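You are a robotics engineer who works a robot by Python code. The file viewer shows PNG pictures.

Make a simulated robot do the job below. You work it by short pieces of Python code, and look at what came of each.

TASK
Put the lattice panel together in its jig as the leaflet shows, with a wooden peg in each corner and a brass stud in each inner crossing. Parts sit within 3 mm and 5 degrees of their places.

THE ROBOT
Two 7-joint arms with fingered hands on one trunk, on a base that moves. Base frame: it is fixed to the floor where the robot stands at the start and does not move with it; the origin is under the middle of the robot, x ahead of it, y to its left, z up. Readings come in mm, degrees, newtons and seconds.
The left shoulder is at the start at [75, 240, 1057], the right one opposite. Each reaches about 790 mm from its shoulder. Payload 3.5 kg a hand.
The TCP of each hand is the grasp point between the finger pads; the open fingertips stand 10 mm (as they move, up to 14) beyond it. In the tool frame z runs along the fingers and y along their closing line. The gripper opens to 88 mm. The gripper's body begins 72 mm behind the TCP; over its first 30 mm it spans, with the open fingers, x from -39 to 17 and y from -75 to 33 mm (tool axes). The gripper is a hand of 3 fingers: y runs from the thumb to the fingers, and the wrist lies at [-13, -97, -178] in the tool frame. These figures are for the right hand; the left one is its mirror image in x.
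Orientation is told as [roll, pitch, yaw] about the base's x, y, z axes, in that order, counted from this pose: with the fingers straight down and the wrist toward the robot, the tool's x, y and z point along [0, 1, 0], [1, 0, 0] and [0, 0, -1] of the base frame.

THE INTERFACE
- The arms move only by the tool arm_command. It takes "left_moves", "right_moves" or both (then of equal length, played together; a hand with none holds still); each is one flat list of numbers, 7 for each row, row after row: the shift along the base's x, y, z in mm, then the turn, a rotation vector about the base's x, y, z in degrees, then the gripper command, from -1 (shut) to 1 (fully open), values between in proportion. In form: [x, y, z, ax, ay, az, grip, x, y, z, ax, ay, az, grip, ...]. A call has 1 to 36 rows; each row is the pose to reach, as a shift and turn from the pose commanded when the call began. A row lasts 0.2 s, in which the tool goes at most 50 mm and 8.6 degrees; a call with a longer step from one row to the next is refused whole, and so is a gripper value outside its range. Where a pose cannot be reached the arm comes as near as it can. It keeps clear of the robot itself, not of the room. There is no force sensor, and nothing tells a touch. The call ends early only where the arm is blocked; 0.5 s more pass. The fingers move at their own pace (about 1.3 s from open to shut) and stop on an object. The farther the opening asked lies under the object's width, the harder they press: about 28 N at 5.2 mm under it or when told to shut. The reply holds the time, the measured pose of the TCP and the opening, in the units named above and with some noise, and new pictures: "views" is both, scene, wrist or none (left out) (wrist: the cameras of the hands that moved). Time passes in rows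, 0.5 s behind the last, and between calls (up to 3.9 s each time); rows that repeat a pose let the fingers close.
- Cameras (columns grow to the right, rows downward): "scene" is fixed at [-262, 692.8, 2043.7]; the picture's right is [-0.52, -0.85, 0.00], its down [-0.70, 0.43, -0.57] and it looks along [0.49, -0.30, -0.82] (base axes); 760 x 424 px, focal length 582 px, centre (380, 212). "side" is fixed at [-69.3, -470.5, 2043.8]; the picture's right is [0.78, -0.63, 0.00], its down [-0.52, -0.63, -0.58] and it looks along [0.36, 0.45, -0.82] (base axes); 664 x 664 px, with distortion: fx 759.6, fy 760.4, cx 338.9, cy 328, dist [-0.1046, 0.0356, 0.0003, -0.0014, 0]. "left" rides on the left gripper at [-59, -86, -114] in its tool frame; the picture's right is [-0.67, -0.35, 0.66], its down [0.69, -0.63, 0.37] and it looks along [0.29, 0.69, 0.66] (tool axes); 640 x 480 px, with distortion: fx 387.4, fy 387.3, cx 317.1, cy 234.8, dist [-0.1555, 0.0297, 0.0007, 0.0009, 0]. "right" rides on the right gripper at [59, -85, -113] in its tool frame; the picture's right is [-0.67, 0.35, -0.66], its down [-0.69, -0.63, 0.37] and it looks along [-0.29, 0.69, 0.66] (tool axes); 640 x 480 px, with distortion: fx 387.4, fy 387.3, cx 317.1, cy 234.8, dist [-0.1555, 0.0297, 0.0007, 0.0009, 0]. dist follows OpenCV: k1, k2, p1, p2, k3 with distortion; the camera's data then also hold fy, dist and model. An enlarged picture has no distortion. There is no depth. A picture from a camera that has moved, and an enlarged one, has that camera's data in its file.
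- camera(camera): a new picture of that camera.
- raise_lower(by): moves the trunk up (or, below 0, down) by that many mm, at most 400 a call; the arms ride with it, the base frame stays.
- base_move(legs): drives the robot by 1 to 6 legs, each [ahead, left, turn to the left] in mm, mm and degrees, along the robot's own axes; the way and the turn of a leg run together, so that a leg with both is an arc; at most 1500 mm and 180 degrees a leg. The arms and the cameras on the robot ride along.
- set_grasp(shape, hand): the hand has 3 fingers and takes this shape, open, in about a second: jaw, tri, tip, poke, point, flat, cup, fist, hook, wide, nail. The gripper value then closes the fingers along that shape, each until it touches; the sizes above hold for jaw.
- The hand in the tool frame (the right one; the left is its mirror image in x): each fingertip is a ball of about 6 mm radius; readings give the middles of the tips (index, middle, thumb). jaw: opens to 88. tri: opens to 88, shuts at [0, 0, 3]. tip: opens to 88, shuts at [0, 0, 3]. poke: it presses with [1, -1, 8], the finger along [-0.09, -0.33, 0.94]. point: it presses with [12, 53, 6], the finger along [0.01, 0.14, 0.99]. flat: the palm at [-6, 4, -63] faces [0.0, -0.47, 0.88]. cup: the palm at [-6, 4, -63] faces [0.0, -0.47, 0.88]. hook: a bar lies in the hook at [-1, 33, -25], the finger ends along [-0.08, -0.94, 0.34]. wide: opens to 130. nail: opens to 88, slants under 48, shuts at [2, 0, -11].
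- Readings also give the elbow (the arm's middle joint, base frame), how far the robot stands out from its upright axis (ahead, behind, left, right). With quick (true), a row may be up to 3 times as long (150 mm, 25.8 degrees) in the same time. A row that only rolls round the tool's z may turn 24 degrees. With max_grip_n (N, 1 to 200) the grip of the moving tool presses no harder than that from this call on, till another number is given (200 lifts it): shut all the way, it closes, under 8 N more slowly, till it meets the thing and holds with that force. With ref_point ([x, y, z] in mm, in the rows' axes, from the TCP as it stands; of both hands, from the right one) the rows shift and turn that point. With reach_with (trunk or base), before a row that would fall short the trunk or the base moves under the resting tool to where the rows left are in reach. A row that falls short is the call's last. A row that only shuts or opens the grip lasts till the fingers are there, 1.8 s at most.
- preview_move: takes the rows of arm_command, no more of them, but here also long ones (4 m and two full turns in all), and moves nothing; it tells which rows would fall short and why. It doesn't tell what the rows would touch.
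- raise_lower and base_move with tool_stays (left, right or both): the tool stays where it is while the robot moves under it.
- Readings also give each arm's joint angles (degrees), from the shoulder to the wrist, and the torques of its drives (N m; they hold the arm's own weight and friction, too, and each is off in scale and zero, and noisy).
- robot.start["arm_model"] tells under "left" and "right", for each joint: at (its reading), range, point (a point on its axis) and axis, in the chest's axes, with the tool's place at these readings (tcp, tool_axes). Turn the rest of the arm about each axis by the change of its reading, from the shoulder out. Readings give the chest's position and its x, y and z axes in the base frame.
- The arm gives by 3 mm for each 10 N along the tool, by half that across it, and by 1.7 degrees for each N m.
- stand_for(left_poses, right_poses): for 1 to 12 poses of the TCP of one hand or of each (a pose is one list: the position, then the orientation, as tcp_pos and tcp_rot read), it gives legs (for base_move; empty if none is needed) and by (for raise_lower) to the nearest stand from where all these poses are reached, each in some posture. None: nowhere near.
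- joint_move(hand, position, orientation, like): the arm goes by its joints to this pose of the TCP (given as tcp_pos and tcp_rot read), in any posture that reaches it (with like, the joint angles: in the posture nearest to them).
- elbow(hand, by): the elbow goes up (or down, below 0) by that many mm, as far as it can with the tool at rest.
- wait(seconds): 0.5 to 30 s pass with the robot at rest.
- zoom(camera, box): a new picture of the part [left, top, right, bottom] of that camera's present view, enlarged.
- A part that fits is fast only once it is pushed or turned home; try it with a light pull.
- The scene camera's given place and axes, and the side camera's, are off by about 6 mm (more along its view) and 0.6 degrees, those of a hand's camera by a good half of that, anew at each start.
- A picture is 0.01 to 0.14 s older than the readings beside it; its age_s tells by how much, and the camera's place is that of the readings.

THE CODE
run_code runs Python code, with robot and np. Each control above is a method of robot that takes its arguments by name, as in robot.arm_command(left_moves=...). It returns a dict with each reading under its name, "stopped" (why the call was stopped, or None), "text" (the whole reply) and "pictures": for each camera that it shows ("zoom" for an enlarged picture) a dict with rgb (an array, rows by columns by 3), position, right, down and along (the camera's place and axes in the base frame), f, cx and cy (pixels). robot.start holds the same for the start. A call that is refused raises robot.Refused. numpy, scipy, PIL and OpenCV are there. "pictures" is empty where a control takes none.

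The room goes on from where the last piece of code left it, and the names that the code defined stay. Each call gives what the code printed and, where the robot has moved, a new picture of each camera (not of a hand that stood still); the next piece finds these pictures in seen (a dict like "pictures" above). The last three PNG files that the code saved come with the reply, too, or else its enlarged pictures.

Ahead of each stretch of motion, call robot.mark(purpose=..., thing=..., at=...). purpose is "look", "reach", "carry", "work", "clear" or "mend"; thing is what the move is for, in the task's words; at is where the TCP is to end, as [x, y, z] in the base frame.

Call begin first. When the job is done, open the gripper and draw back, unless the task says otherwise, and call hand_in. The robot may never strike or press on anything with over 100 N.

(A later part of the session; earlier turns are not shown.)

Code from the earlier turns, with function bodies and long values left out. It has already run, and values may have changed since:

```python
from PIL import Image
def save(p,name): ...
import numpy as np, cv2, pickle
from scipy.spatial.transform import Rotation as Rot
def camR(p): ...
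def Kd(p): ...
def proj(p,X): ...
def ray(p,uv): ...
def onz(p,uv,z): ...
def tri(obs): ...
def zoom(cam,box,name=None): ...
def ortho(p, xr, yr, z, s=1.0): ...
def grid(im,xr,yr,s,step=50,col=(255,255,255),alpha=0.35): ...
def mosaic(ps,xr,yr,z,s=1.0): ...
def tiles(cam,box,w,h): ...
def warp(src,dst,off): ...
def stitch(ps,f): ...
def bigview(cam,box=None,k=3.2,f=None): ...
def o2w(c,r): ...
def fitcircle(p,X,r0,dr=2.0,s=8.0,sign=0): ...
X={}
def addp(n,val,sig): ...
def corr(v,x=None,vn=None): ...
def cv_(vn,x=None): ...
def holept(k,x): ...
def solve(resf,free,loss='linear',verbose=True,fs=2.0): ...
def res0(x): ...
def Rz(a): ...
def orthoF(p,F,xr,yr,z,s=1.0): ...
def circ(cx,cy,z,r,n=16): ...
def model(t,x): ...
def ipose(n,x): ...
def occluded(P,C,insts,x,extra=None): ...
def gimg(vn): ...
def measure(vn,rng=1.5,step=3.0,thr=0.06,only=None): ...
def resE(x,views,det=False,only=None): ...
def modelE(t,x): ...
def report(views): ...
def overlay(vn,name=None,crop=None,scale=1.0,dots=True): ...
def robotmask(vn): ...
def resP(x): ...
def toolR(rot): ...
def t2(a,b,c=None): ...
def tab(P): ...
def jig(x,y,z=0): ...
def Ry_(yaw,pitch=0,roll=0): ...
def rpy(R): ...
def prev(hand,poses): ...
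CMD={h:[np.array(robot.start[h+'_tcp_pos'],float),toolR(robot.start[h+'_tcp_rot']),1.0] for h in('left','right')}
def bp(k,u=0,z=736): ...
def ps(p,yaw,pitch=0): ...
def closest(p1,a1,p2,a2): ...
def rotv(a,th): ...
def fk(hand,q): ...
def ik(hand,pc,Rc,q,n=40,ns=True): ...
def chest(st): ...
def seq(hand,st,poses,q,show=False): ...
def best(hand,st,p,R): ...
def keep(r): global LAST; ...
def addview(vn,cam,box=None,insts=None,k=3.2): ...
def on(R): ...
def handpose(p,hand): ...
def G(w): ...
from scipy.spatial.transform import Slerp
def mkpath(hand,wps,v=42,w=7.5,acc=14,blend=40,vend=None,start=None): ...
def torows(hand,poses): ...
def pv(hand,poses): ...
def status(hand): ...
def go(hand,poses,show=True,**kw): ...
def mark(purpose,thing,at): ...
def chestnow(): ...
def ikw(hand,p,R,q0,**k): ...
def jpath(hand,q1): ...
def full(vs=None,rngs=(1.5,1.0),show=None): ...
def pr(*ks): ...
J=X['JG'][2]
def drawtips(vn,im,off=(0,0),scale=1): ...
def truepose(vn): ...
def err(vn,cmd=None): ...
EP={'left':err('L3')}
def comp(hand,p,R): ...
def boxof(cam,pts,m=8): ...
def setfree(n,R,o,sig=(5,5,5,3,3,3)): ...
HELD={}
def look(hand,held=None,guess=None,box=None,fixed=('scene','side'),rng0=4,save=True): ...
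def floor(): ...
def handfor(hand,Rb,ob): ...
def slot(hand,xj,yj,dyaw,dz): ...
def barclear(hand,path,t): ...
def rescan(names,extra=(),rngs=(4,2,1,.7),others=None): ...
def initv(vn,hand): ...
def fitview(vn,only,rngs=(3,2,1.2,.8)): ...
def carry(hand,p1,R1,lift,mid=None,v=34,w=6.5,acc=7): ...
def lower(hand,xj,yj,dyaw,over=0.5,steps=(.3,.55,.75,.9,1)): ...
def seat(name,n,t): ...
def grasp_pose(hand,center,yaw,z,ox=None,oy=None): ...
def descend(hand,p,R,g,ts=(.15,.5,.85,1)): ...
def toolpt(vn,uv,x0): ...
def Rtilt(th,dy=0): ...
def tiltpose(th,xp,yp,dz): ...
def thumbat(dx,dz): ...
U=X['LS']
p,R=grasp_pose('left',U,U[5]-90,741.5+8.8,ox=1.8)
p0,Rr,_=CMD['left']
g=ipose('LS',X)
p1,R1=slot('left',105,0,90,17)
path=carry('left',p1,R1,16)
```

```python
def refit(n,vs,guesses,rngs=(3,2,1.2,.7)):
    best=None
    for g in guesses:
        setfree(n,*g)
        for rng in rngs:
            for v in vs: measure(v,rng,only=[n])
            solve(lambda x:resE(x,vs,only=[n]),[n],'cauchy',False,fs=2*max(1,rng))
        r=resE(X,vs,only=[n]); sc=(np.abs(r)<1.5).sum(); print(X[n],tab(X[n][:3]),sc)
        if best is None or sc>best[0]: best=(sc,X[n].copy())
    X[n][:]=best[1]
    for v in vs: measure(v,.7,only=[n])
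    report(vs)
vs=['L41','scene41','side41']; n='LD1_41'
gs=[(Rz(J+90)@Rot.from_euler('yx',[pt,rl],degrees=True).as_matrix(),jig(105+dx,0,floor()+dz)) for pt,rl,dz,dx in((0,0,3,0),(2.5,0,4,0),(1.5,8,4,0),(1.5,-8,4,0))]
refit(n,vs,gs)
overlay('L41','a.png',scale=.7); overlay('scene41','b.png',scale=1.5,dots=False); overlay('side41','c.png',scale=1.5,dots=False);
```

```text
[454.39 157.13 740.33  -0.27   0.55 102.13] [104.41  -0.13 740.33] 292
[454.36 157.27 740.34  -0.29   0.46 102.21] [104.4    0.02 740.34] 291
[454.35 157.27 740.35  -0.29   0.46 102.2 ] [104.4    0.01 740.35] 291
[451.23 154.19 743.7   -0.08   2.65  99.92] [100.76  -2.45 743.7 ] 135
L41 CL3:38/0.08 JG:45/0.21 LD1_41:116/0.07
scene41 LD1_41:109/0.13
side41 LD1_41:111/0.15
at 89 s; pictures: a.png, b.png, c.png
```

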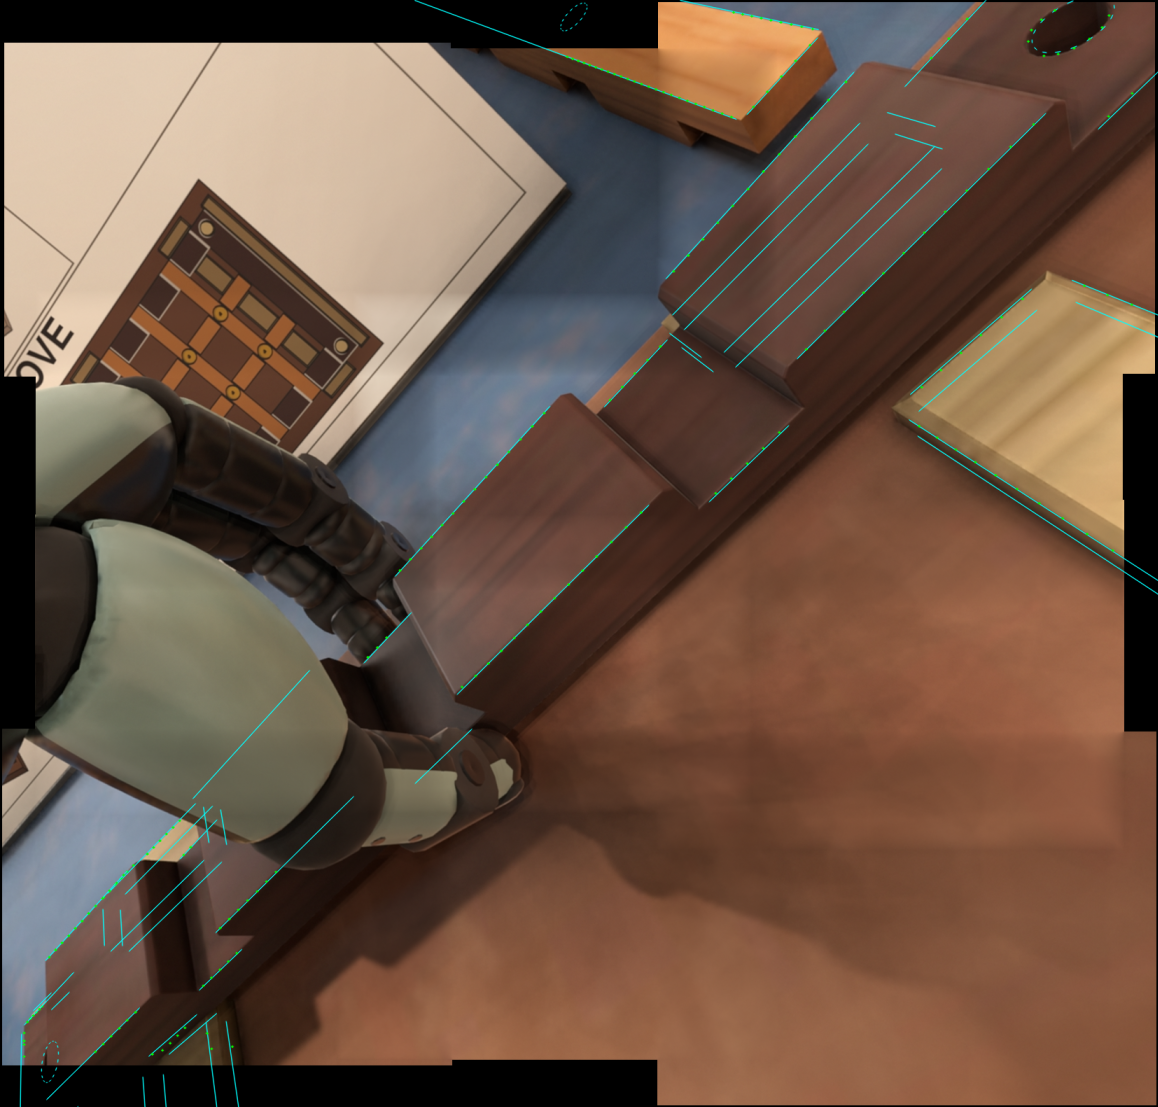

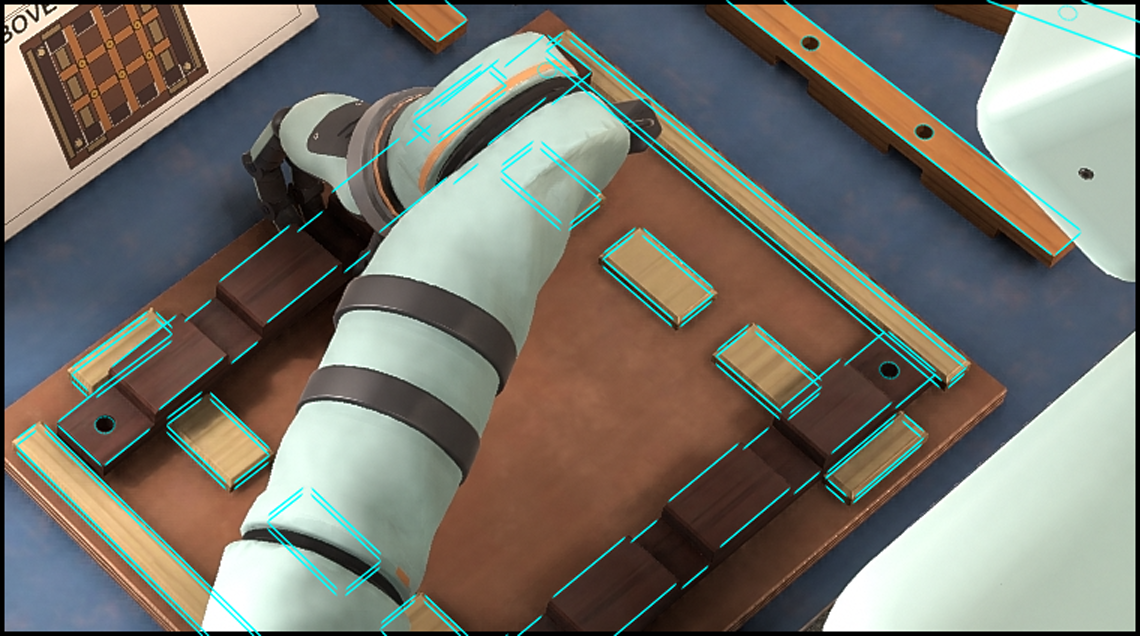

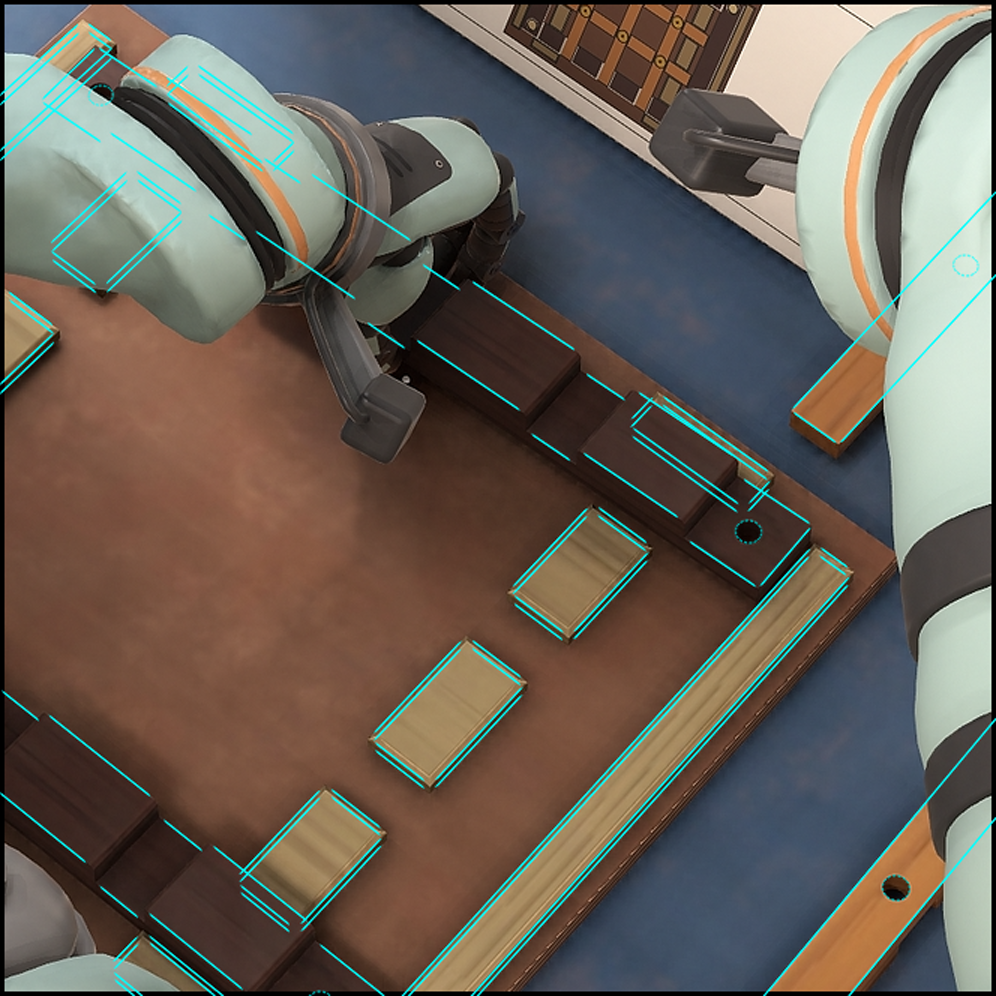

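```python
FJ=lambda: tuple(X['JG'])
a1=zoom('scene',[355,200,419,250]); a1['cam']='scene'; a2=zoom('side',[360,365,425,430]); a2['cam']='side'; a3=zoom('side',[265,300,330,365]); a3['cam']='side'
def og(p,xr,yr,z,s=8,step=5): return grid(orthoF(corr(p) if 'cam' in p else p,FJ(),xr,yr,z,s),xr,yr,s,step=step,alpha=.18)
Image.fromarray(og(a1,(70,145),(50,180),750.4)).save('a.png'); Image.fromarray(og(a2,(70,145),(-180,-50),750.4)).save('b.png'); Image.fromarray(og(a3,(70,145),(50,180),750.4)).save('c.png')
```

```text
at 89 s; pictures: a.png, b.png, c.png
```

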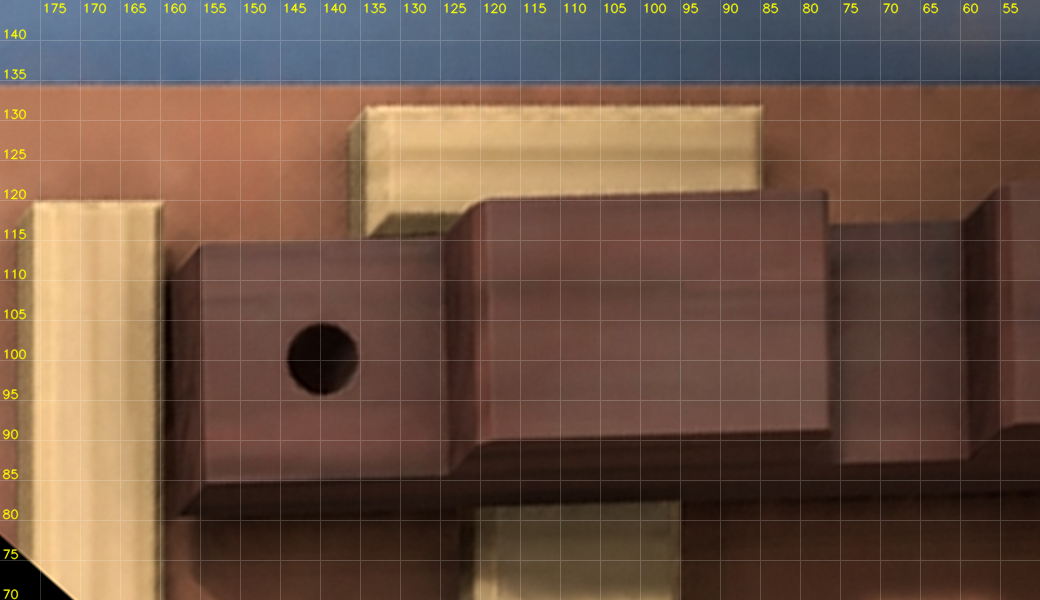

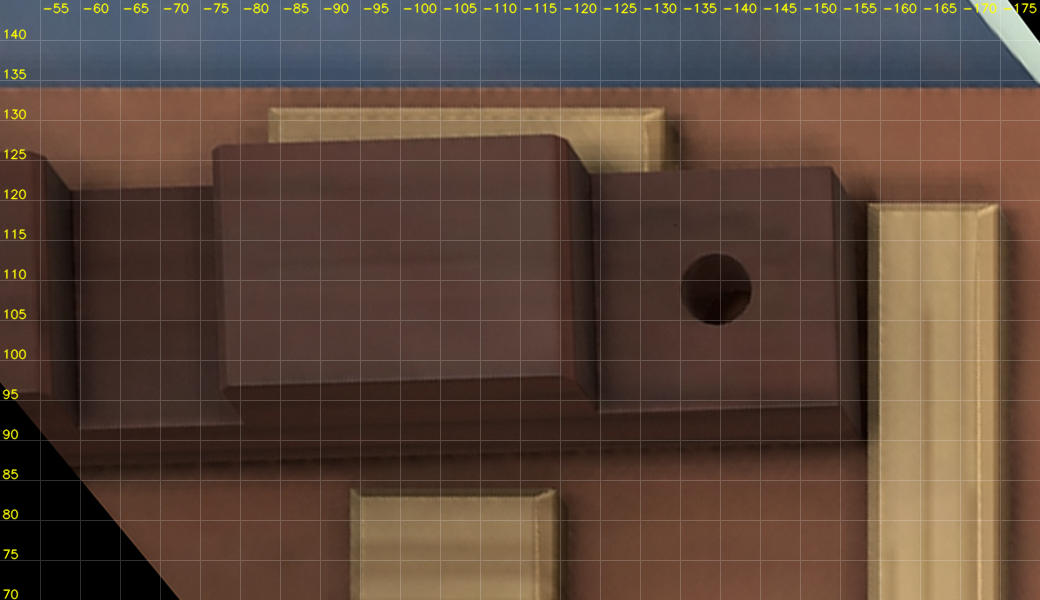

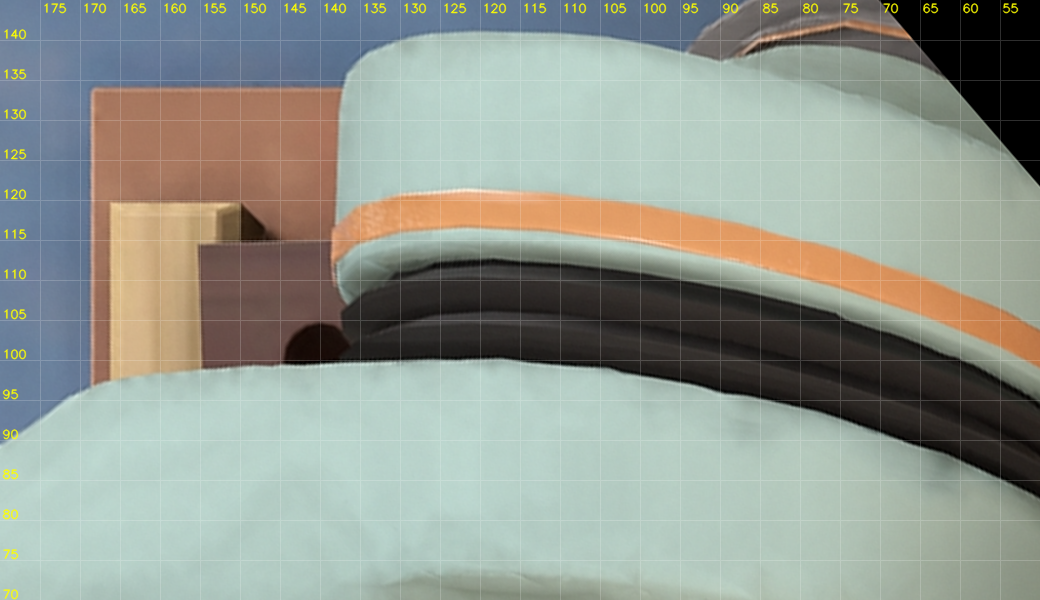

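```python
p0,Rr,_=CMD['left']
mark('mend','first dark long rail',p0)
go('left',[(p0+[0,0,1.0],Rr,G(42))])
g=ipose('LD1_41',X)
vn,n=look('left','LD1',g,rng0=3,save=False)
vs=[vn,'scene'+vn[1:],'side'+vn[1:]]
refit(n,vs,[g,(Rz(J+90),jig(105,0,floor()))])
overlay(vn,'a.png',scale=.6,dots=False);
```

```text
NOTE ["left joints allow a turn about the tool's z of: [130.0, -30.0]"]
t 89.4 left stopped None | cmd [456.08 157.34 744.52] [ 1.67 -0.11 10.62] 
 cam-tcp - cmd [ 0.81 -0.74  0.05] [ 0.1  -0.16 -0.1 ] | read - cmd [ 1.22 -0.74 -1.12] [ 0.04 -0.09 -0.12]
 width 31.8 tips [[-5.8, 20.6, 2.3], [9.6, 21.4, 3.6], [-0.7, -23.7, 2.8]] q [48.4, 4.1, -51.8, 83.4, 31.3, -103.7, 96.2] elbow [180.5, 376.1, 895.3] chest [-17.9, 126.9, 1126.2]
L42 hand err [ 0.93 -0.66 -0.56] [ 0.15 -0.01 -0.01] v [ 0.32 -0.22  0.53 -0.18  0.01  0.03]
 joint: hand err [ 0.35 -0.69 -0.43] [ 0.15 -0.11  0.04]
LD1_42 [454.06 157.3  741.1   -1.39   0.07 102.23] in jig [104.11   0.09 741.1 ] yaw-J 91.72 | in hand [ 0.98 -2.22  3.01] [91.57  1.87 -1.1 ]
L42 CL3:26/0.04 JG:31/0.15 LD1_42:117/0.03
scene42 LD1_42:106/0.07
side42 LD1_42:113/0.06
[453.99 157.31 741.18  -1.37   0.03 102.25] [104.05   0.12 741.18] 332
[454.88 157.77 734.63  -0.99  -2.65 102.2 ] [105.01   0.4  734.63] 118
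L42 CL3:26/0.04 JG:31/0.15 LD1_42:120/0.03
scene42 LD1_42:107/0.08
side42 LD1_42:115/0.07
at 90 s; pictures: scene, left, side, a.png
```

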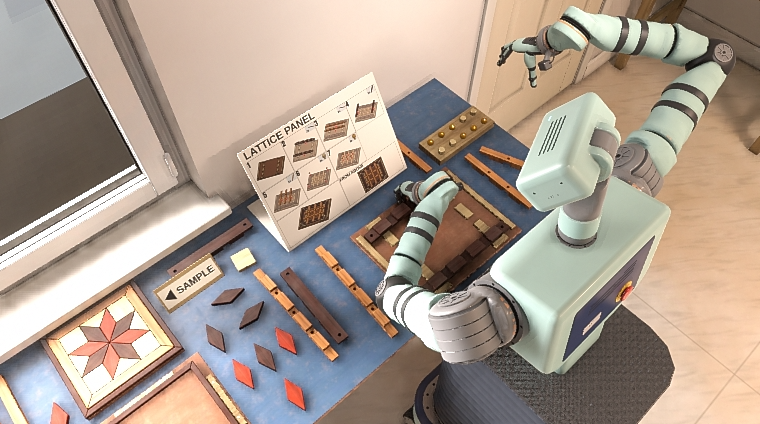

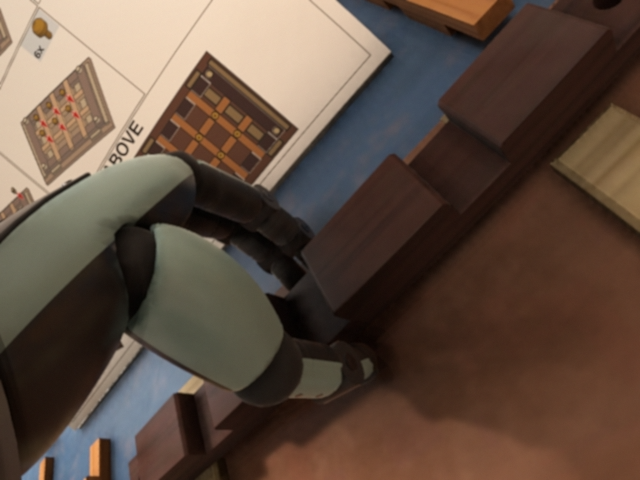

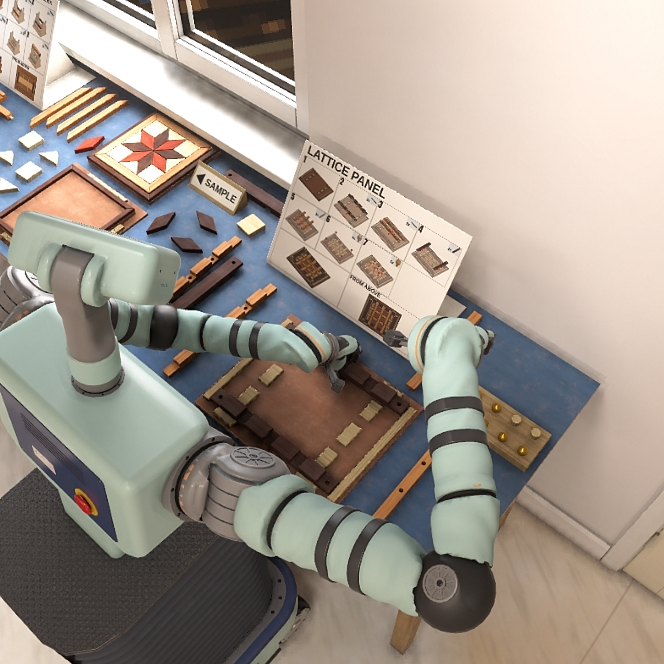

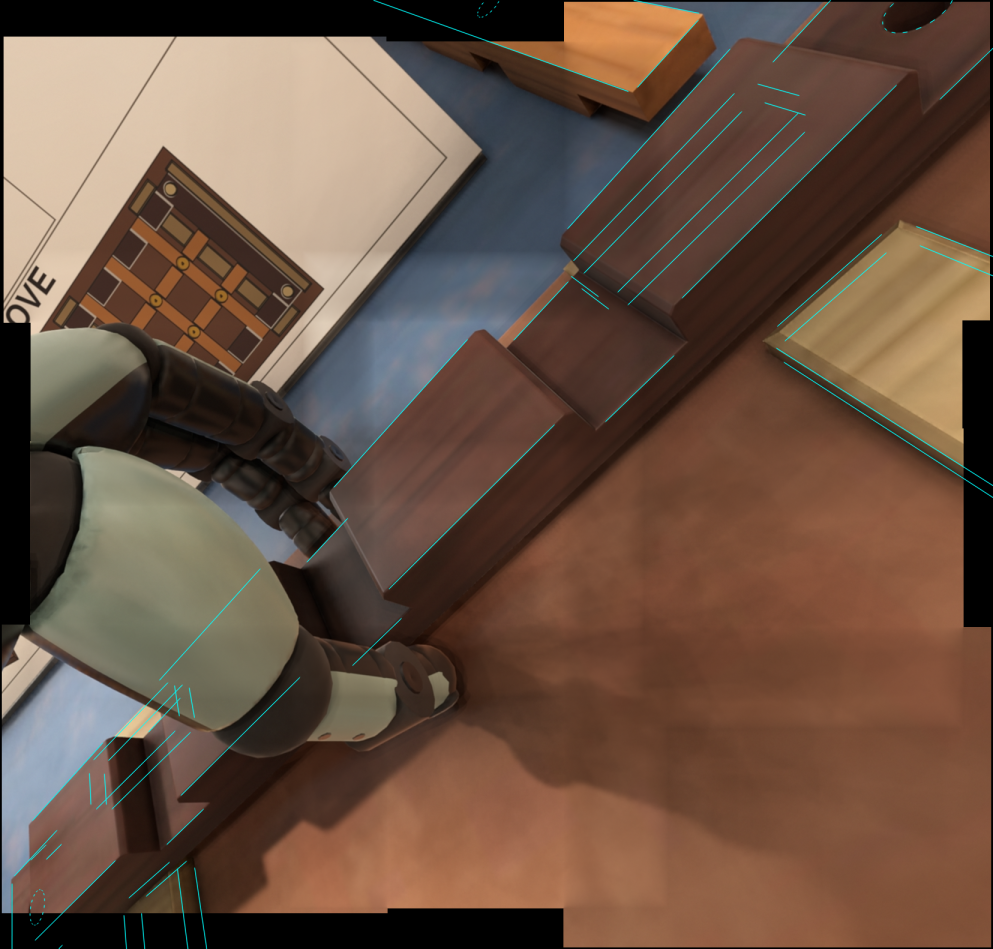

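```python
U=X[n].copy()
EP['left']=(np.array([.8,-.9,-.3]),np.array([.15,-.08,0]))
p,R=grasp_pose('left',U,U[5]-90,U[2]+8.5,ox=1.8,oy=-1.6)
p0,Rr,_=CMD['left']
path=[(p0+(p-p0)*.5,R,G(42)),(p,R,G(42)),(p,R,-1.0)]
HELD['left']=(Ry_(U[5]-90).T@Rz(U[5]),np.array([1.8,-1.6,8.8]))
p1,R1=slot('left',105,0.1,90,11)
path+=[(p+[0,0,2],R,-1.0),(p+[0,0,4],R,-1.0),((p+[0,0,4]+p1)/2,Slerp([0,1],Rot.from_matrix([R,R1]))(.5).as_matrix(),-1.0),(p1,R1,-1.0)]
go('left',path,max_grip_n=9)
vn,n=look('left','LD1',rng0=4,save=False)
```

```text
NOTE ["left joints allow a turn about the tool's z of: [140.0, -30.0]"]
t 92.8 left stopped None | cmd [456.03 156.89 754.2 ] [-0.13  0.11 10.51] 
 cam-tcp - cmd [ 0.14 -2.54 -1.4 ] [0.09 0.1  0.14] | read - cmd [-0.23  0.21 -0.8 ] [0.31 0.15 0.09]
 width 27.0 tips [[-4.6, 19.1, 3.3], [9.4, 18.9, 3.4], [-0.5, -18.4, 1.5]] q [47.9, 4.3, -50.3, 85.5, 32.3, -104.6, 95.9] elbow [178.2, 375.4, 890.8] chest [-17.8, 127.0, 1126.2]
L43 hand err [-0.09 -0.38 -1.23] [0.3  0.16 0.19] v [-1.19  0.97  0.68 -0.12 -0.14  0.12]
 joint: hand err [-0.13 -0.38 -1.35] [0.27 0.12 0.19]
LD1_43 [454.27 158.5  743.82   1.54  -1.89 100.01] in jig [104.54   1.24 743.82] yaw-J 89.50 | in hand [ 2.24 -1.21  9.04] [89.32 -1.74  1.36]
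L43 CL3:60/0.04 JG:34/0.19 LD1_43:129/0.02
scene43 LD1_43:108/0.08
side43 LD1_43:115/0.07
at 93 s; pictures: scene, left, side, 774_zoom.png, 775_zoom.png, 776_zoom.png
```

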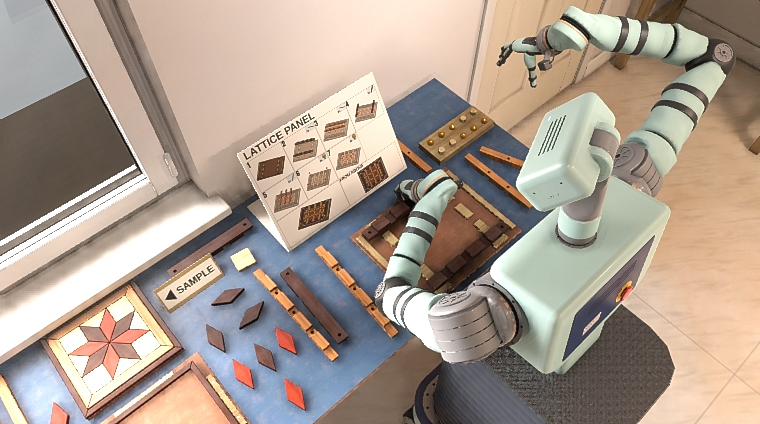

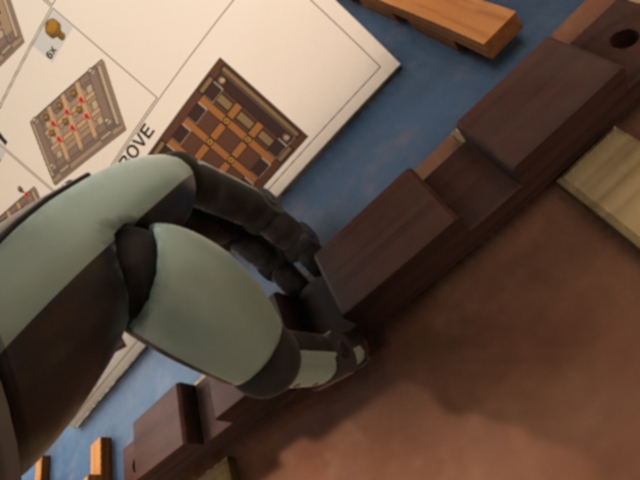

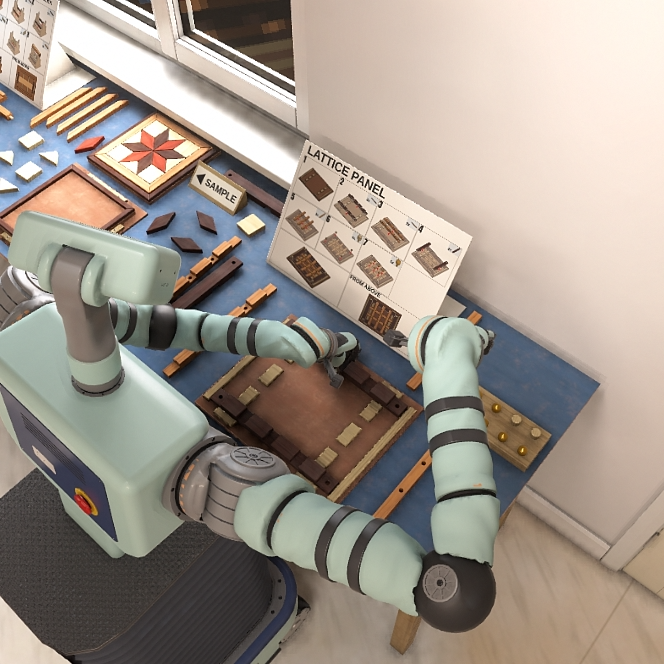

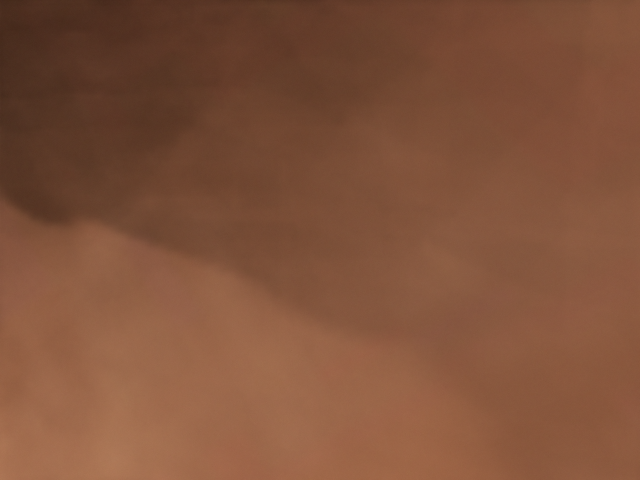

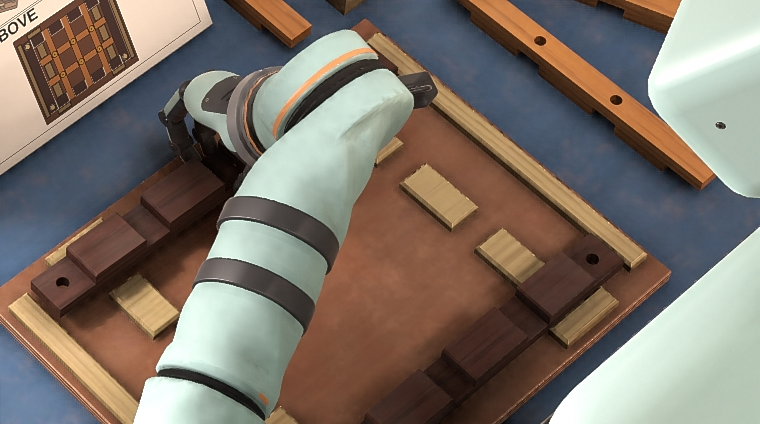

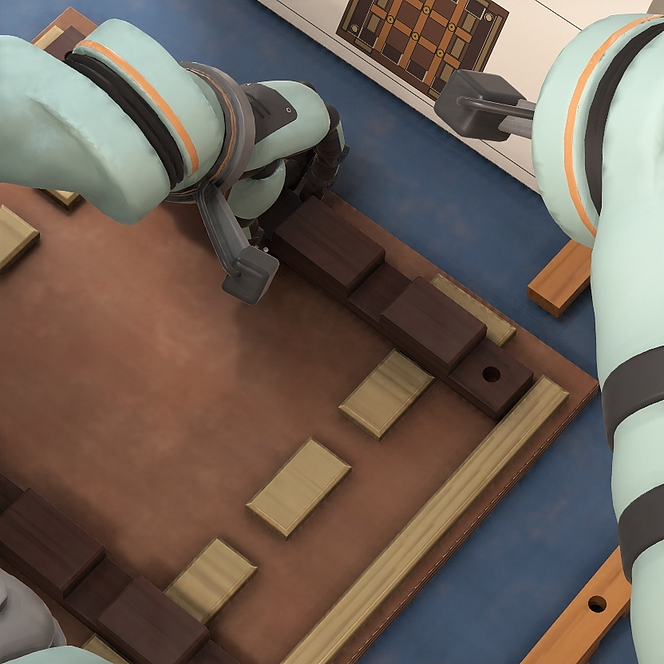

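```python
p0,Rr,_=CMD['left']
p1,R1=slot('left',105,0.1,90,4.0)
Rb,ob=ipose(n,X)
path=[]
for t,s in((.2,.6),(.45,1),(.7,1),(.9,1),(1,1)):
    Rt=Rz(X[n][5]+(J+90-X[n][5])*s)@Rot.from_euler('xy',[X[n][3]*(1-t),X[n][4]*(1-t)],degrees=True).as_matrix()
    ot=np.r_[ob[:2]+(jig(105,.1)[:2]-ob[:2])*s,ob[2]+(floor()+4-ob[2])*t]
    path.append(comp('left',*handfor('left',Rt,ot))+(-1.0,))
go('left',path)
vn,n=look('left','LD1',rng0=4,save=False)
```

```text
NOTE ["left joints allow a turn about the tool's z of: [140.0, -30.0]"]
t 93.8 left stopped None | cmd [456.42 156.12 748.58] [-2.05 -1.41 11.01] 
 cam-tcp - cmd [ 0.72 -2.53  1.47] [ 0.26  0.07 -0.06] | read - cmd [ 1.58 -0.42  0.72] [0.24 0.06 0.1 ]
 width 27.0 tips [[-5.8, 18.4, 3.0], [9.4, 18.9, 3.4], [-0.5, -18.4, 1.5]] q [47.1, 5.3, -51.3, 86.3, 30.0, -101.4, 96.8] elbow [176.9, 380.6, 889.9] chest [-17.8, 127.0, 1126.2]
L44 hand err [ 0.44 -1.05  1.11] [0.39 0.26 0.06] v [-0.66  0.51  0.76 -0.24 -0.04  0.08]
 joint: hand err [ 0.43 -1.05  0.97] [0.36 0.23 0.06]
LD1_44 [455.47 156.83 740.41   0.12  -0.13 100.37] in jig [105.41  -0.63 740.41] yaw-J 89.87 | in hand [ 2.26 -1.21  9.05] [89.31 -1.77  1.4 ]
L44 CL3:78/0.04 JG:36/0.23 LD1_44:129/0.03
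scene44 LD1_44:118/0.06
side44 LD1_44:116/0.07
at 94 s; pictures: scene, left, side, 791_zoom.png, 792_zoom.png, 793_zoom.png
```

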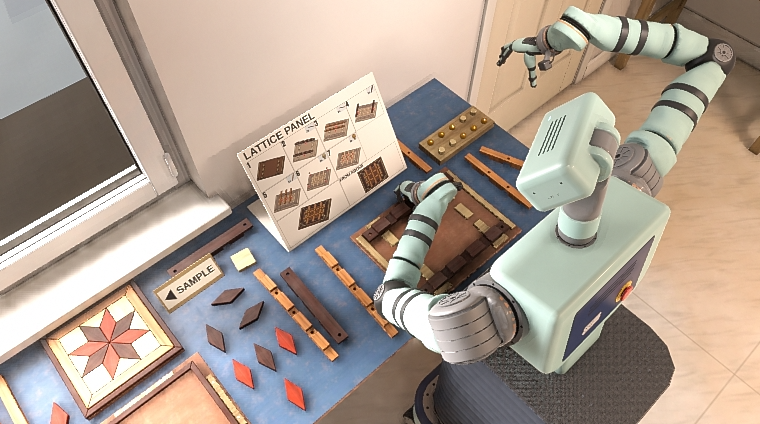

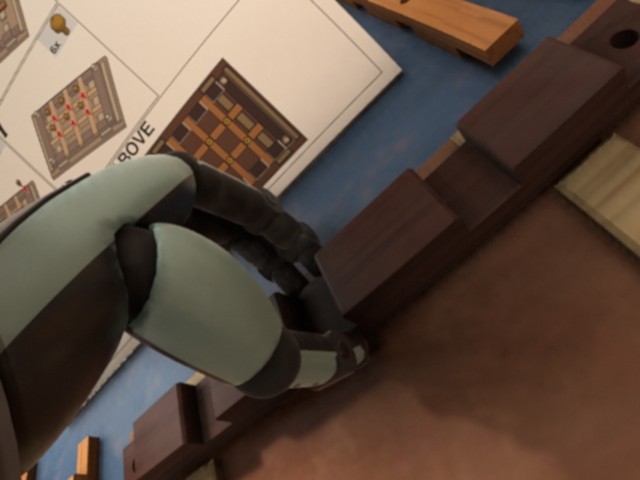

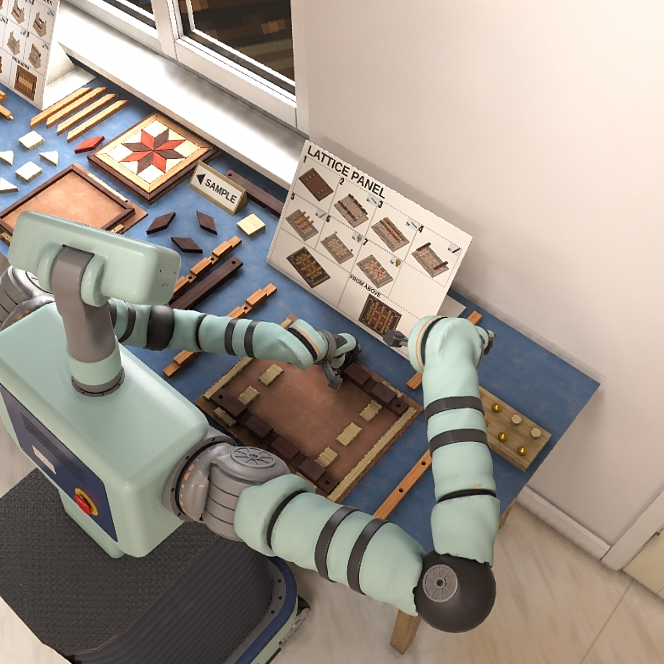

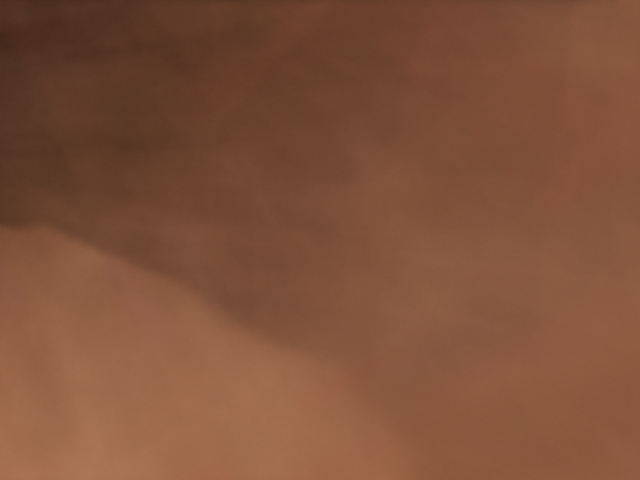

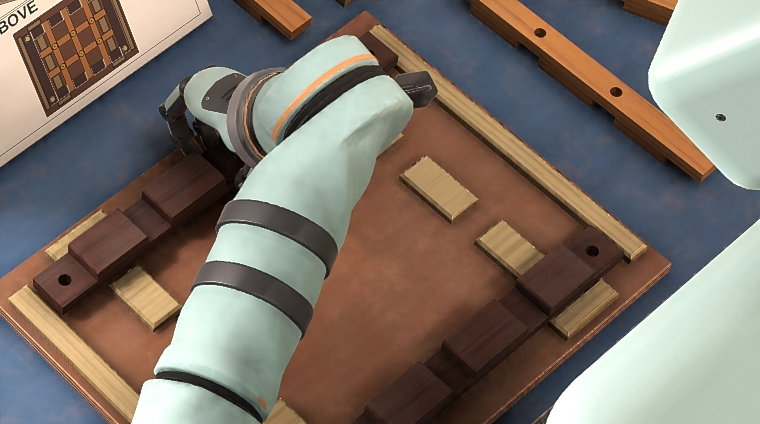

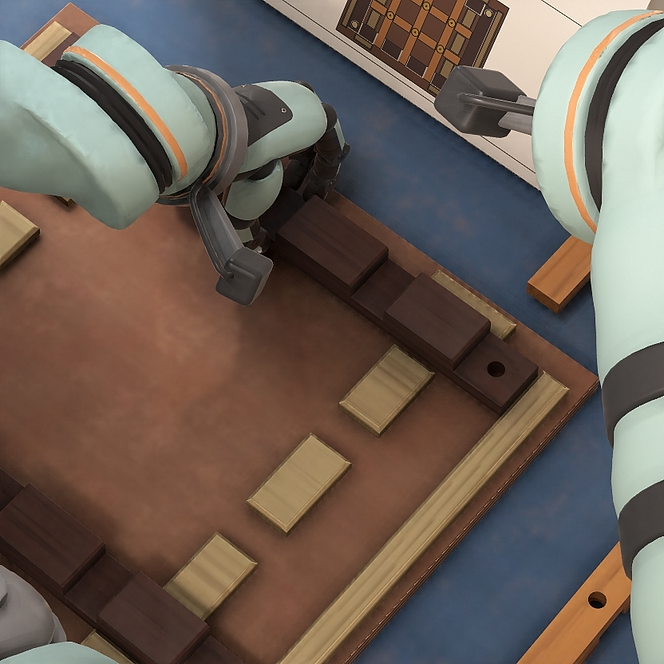

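```python
go('left',lower('left',105,0.1,90,steps=(.15,.4,.65,.88,1)))
vn,n=look('left','LD1',rng0=4,save=False); print(floor())
```

```text
NOTE ["left joints allow a turn about the tool's z of: [140.0, -30.0]"]
t 94.9 left stopped None | cmd [455.86 156.78 741.77] [-2.18 -1.53 11.14] 
 cam-tcp - cmd [ 0.85 -1.91  1.25] [ 0.38  0.25 -0.3 ] | read - cmd [ 0.24 -0.08  1.23] [ 0.35  0.2  -0.03]
 width 27.0 tips [[-5.2, 17.9, 2.3], [9.4, 18.9, 3.4], [-0.5, -18.4, 1.5]] q [46.8, 5.4, -51.9, 85.7, 29.2, -100.2, 96.7] elbow [176.1, 382.9, 887.4] chest [-17.8, 126.9, 1126.2]
L45 hand err [ 0.75 -0.85  1.39] [ 0.47  0.34 -0.14] v [-0.66  0.12  0.34 -0.18 -0.08 -0.01]
 joint: hand err [ 0.27 -0.87  1.47] [ 0.46  0.23 -0.07]
LD1_45 [454.45 157.7  734.38  -0.13  -0.15 100.43] in jig [104.57   0.41 734.38] yaw-J 89.93 | in hand [ 2.33 -1.52  8.76] [89.37 -1.81  1.29]
L45 CL3:56/0.05 JG:53/0.27 LD1_45:126/0.04
scene45 LD1_45:122/0.10
side45 LD1_45:112/0.08
734.0980475068249
at 95 s; pictures: scene, left, side, 808_zoom.png, 809_zoom.png, 810_zoom.png
```

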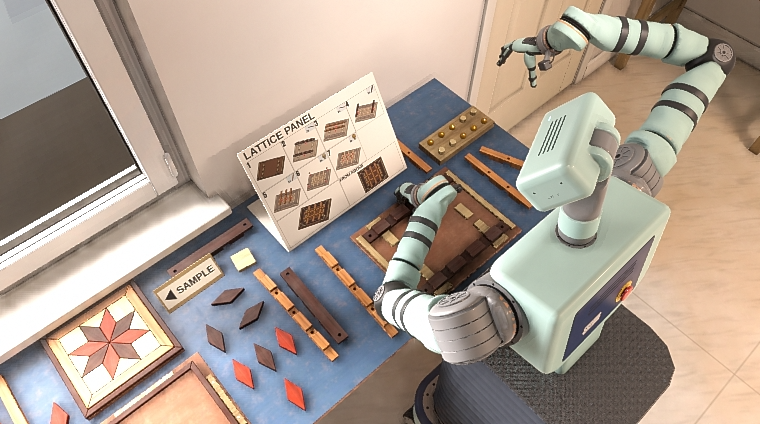

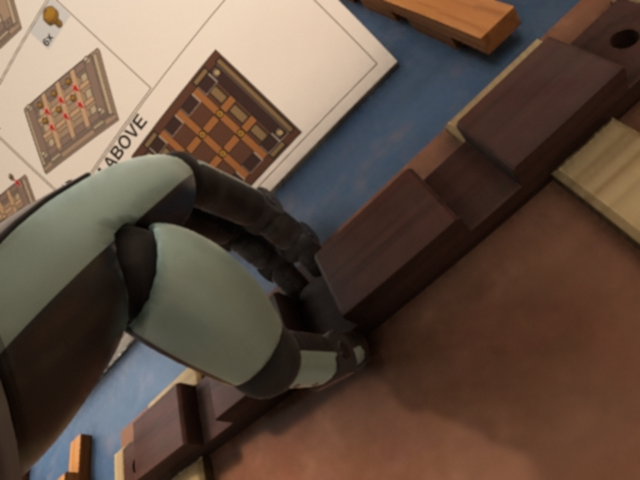

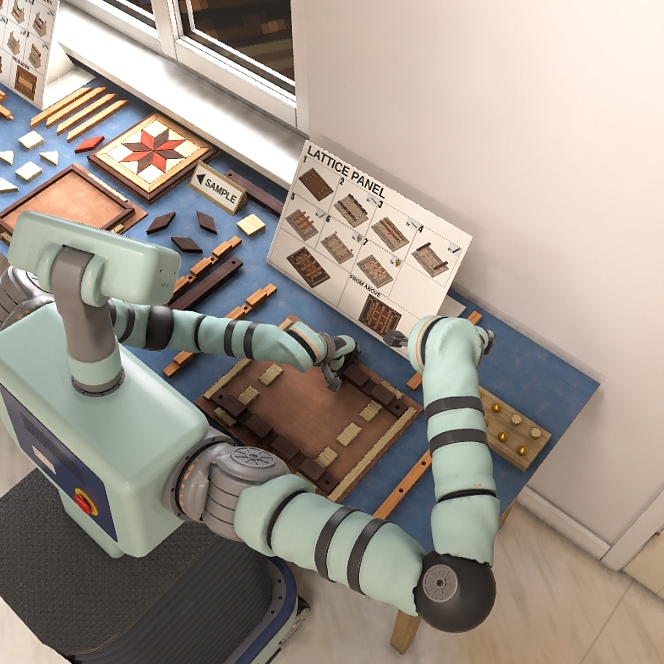

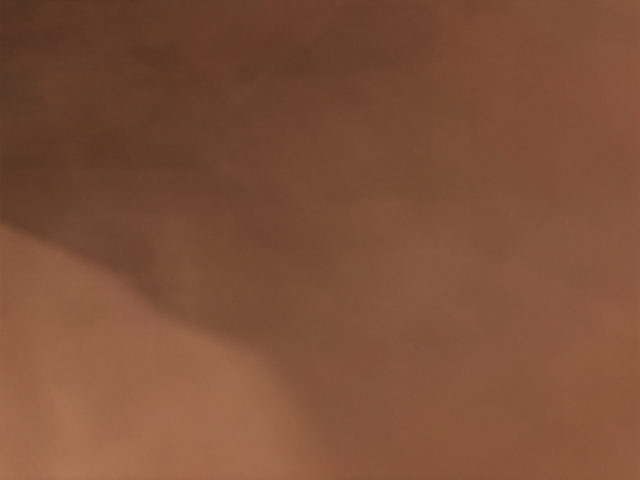

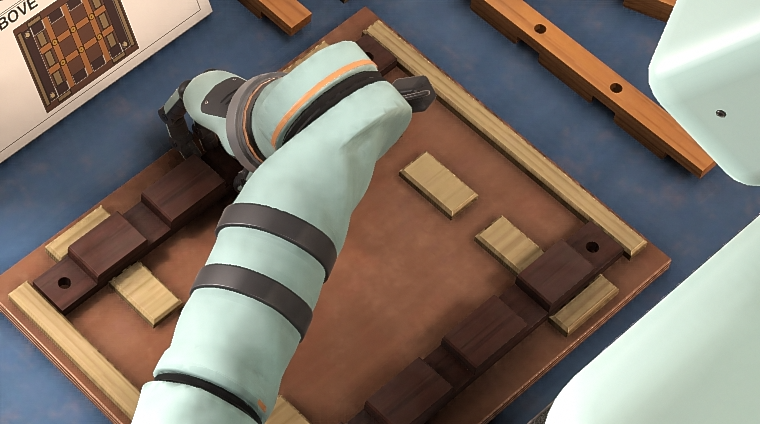

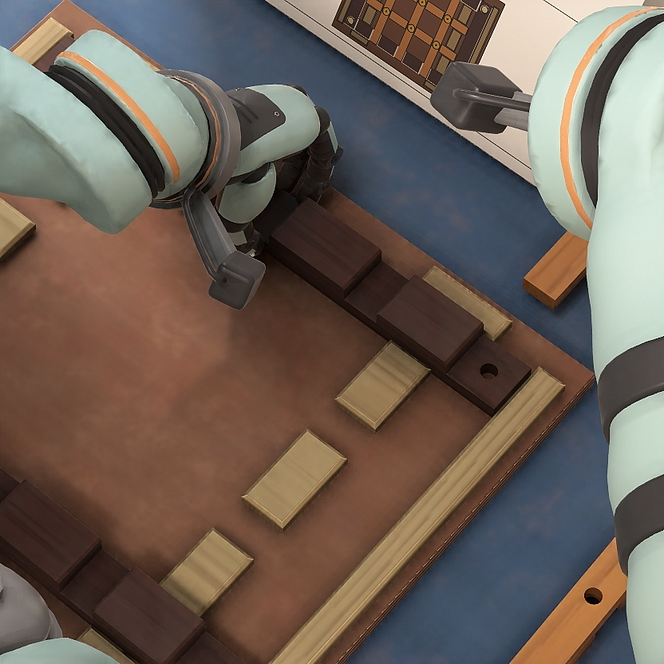

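```python
import inspect
seat('JD1','LD1_45','LD')
vs=rescan(['LL1','LL2','CD1'])
from PIL import Image
r1=robot.camera(camera='scene')['pictures']['scene']; r2=robot.camera(camera='side')['pictures']['side']
Image.fromarray(r1['rgb']).resize((1520,848)).save('scene.png'); Image.fromarray(r2['rgb']).resize((1328,1328)).save('side.png')
overlay(vs[1],'ov.png')
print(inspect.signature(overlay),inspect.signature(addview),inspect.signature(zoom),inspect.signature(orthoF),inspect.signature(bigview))
print(EP, HELD)
status('left')
```

```text
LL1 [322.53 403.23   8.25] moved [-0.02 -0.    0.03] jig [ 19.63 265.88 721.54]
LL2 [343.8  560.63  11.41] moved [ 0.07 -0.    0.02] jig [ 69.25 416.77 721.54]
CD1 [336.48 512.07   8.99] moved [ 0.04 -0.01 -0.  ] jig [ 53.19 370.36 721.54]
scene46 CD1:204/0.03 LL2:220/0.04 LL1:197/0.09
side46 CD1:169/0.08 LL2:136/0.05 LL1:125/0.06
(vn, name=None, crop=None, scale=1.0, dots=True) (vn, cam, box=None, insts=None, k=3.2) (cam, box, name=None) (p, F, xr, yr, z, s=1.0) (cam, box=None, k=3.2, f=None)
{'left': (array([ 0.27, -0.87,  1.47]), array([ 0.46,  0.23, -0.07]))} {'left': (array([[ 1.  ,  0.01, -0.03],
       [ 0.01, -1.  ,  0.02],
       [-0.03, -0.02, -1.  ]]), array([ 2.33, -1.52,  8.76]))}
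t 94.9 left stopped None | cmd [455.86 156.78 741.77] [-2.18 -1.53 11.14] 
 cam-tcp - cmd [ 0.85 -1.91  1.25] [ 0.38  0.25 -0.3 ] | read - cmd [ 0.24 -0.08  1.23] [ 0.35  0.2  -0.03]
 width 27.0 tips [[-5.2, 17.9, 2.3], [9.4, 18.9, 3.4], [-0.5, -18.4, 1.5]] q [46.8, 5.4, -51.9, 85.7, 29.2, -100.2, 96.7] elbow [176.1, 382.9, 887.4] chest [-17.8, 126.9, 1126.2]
at 95 s; pictures: scene.png, side.png, ov.png
```

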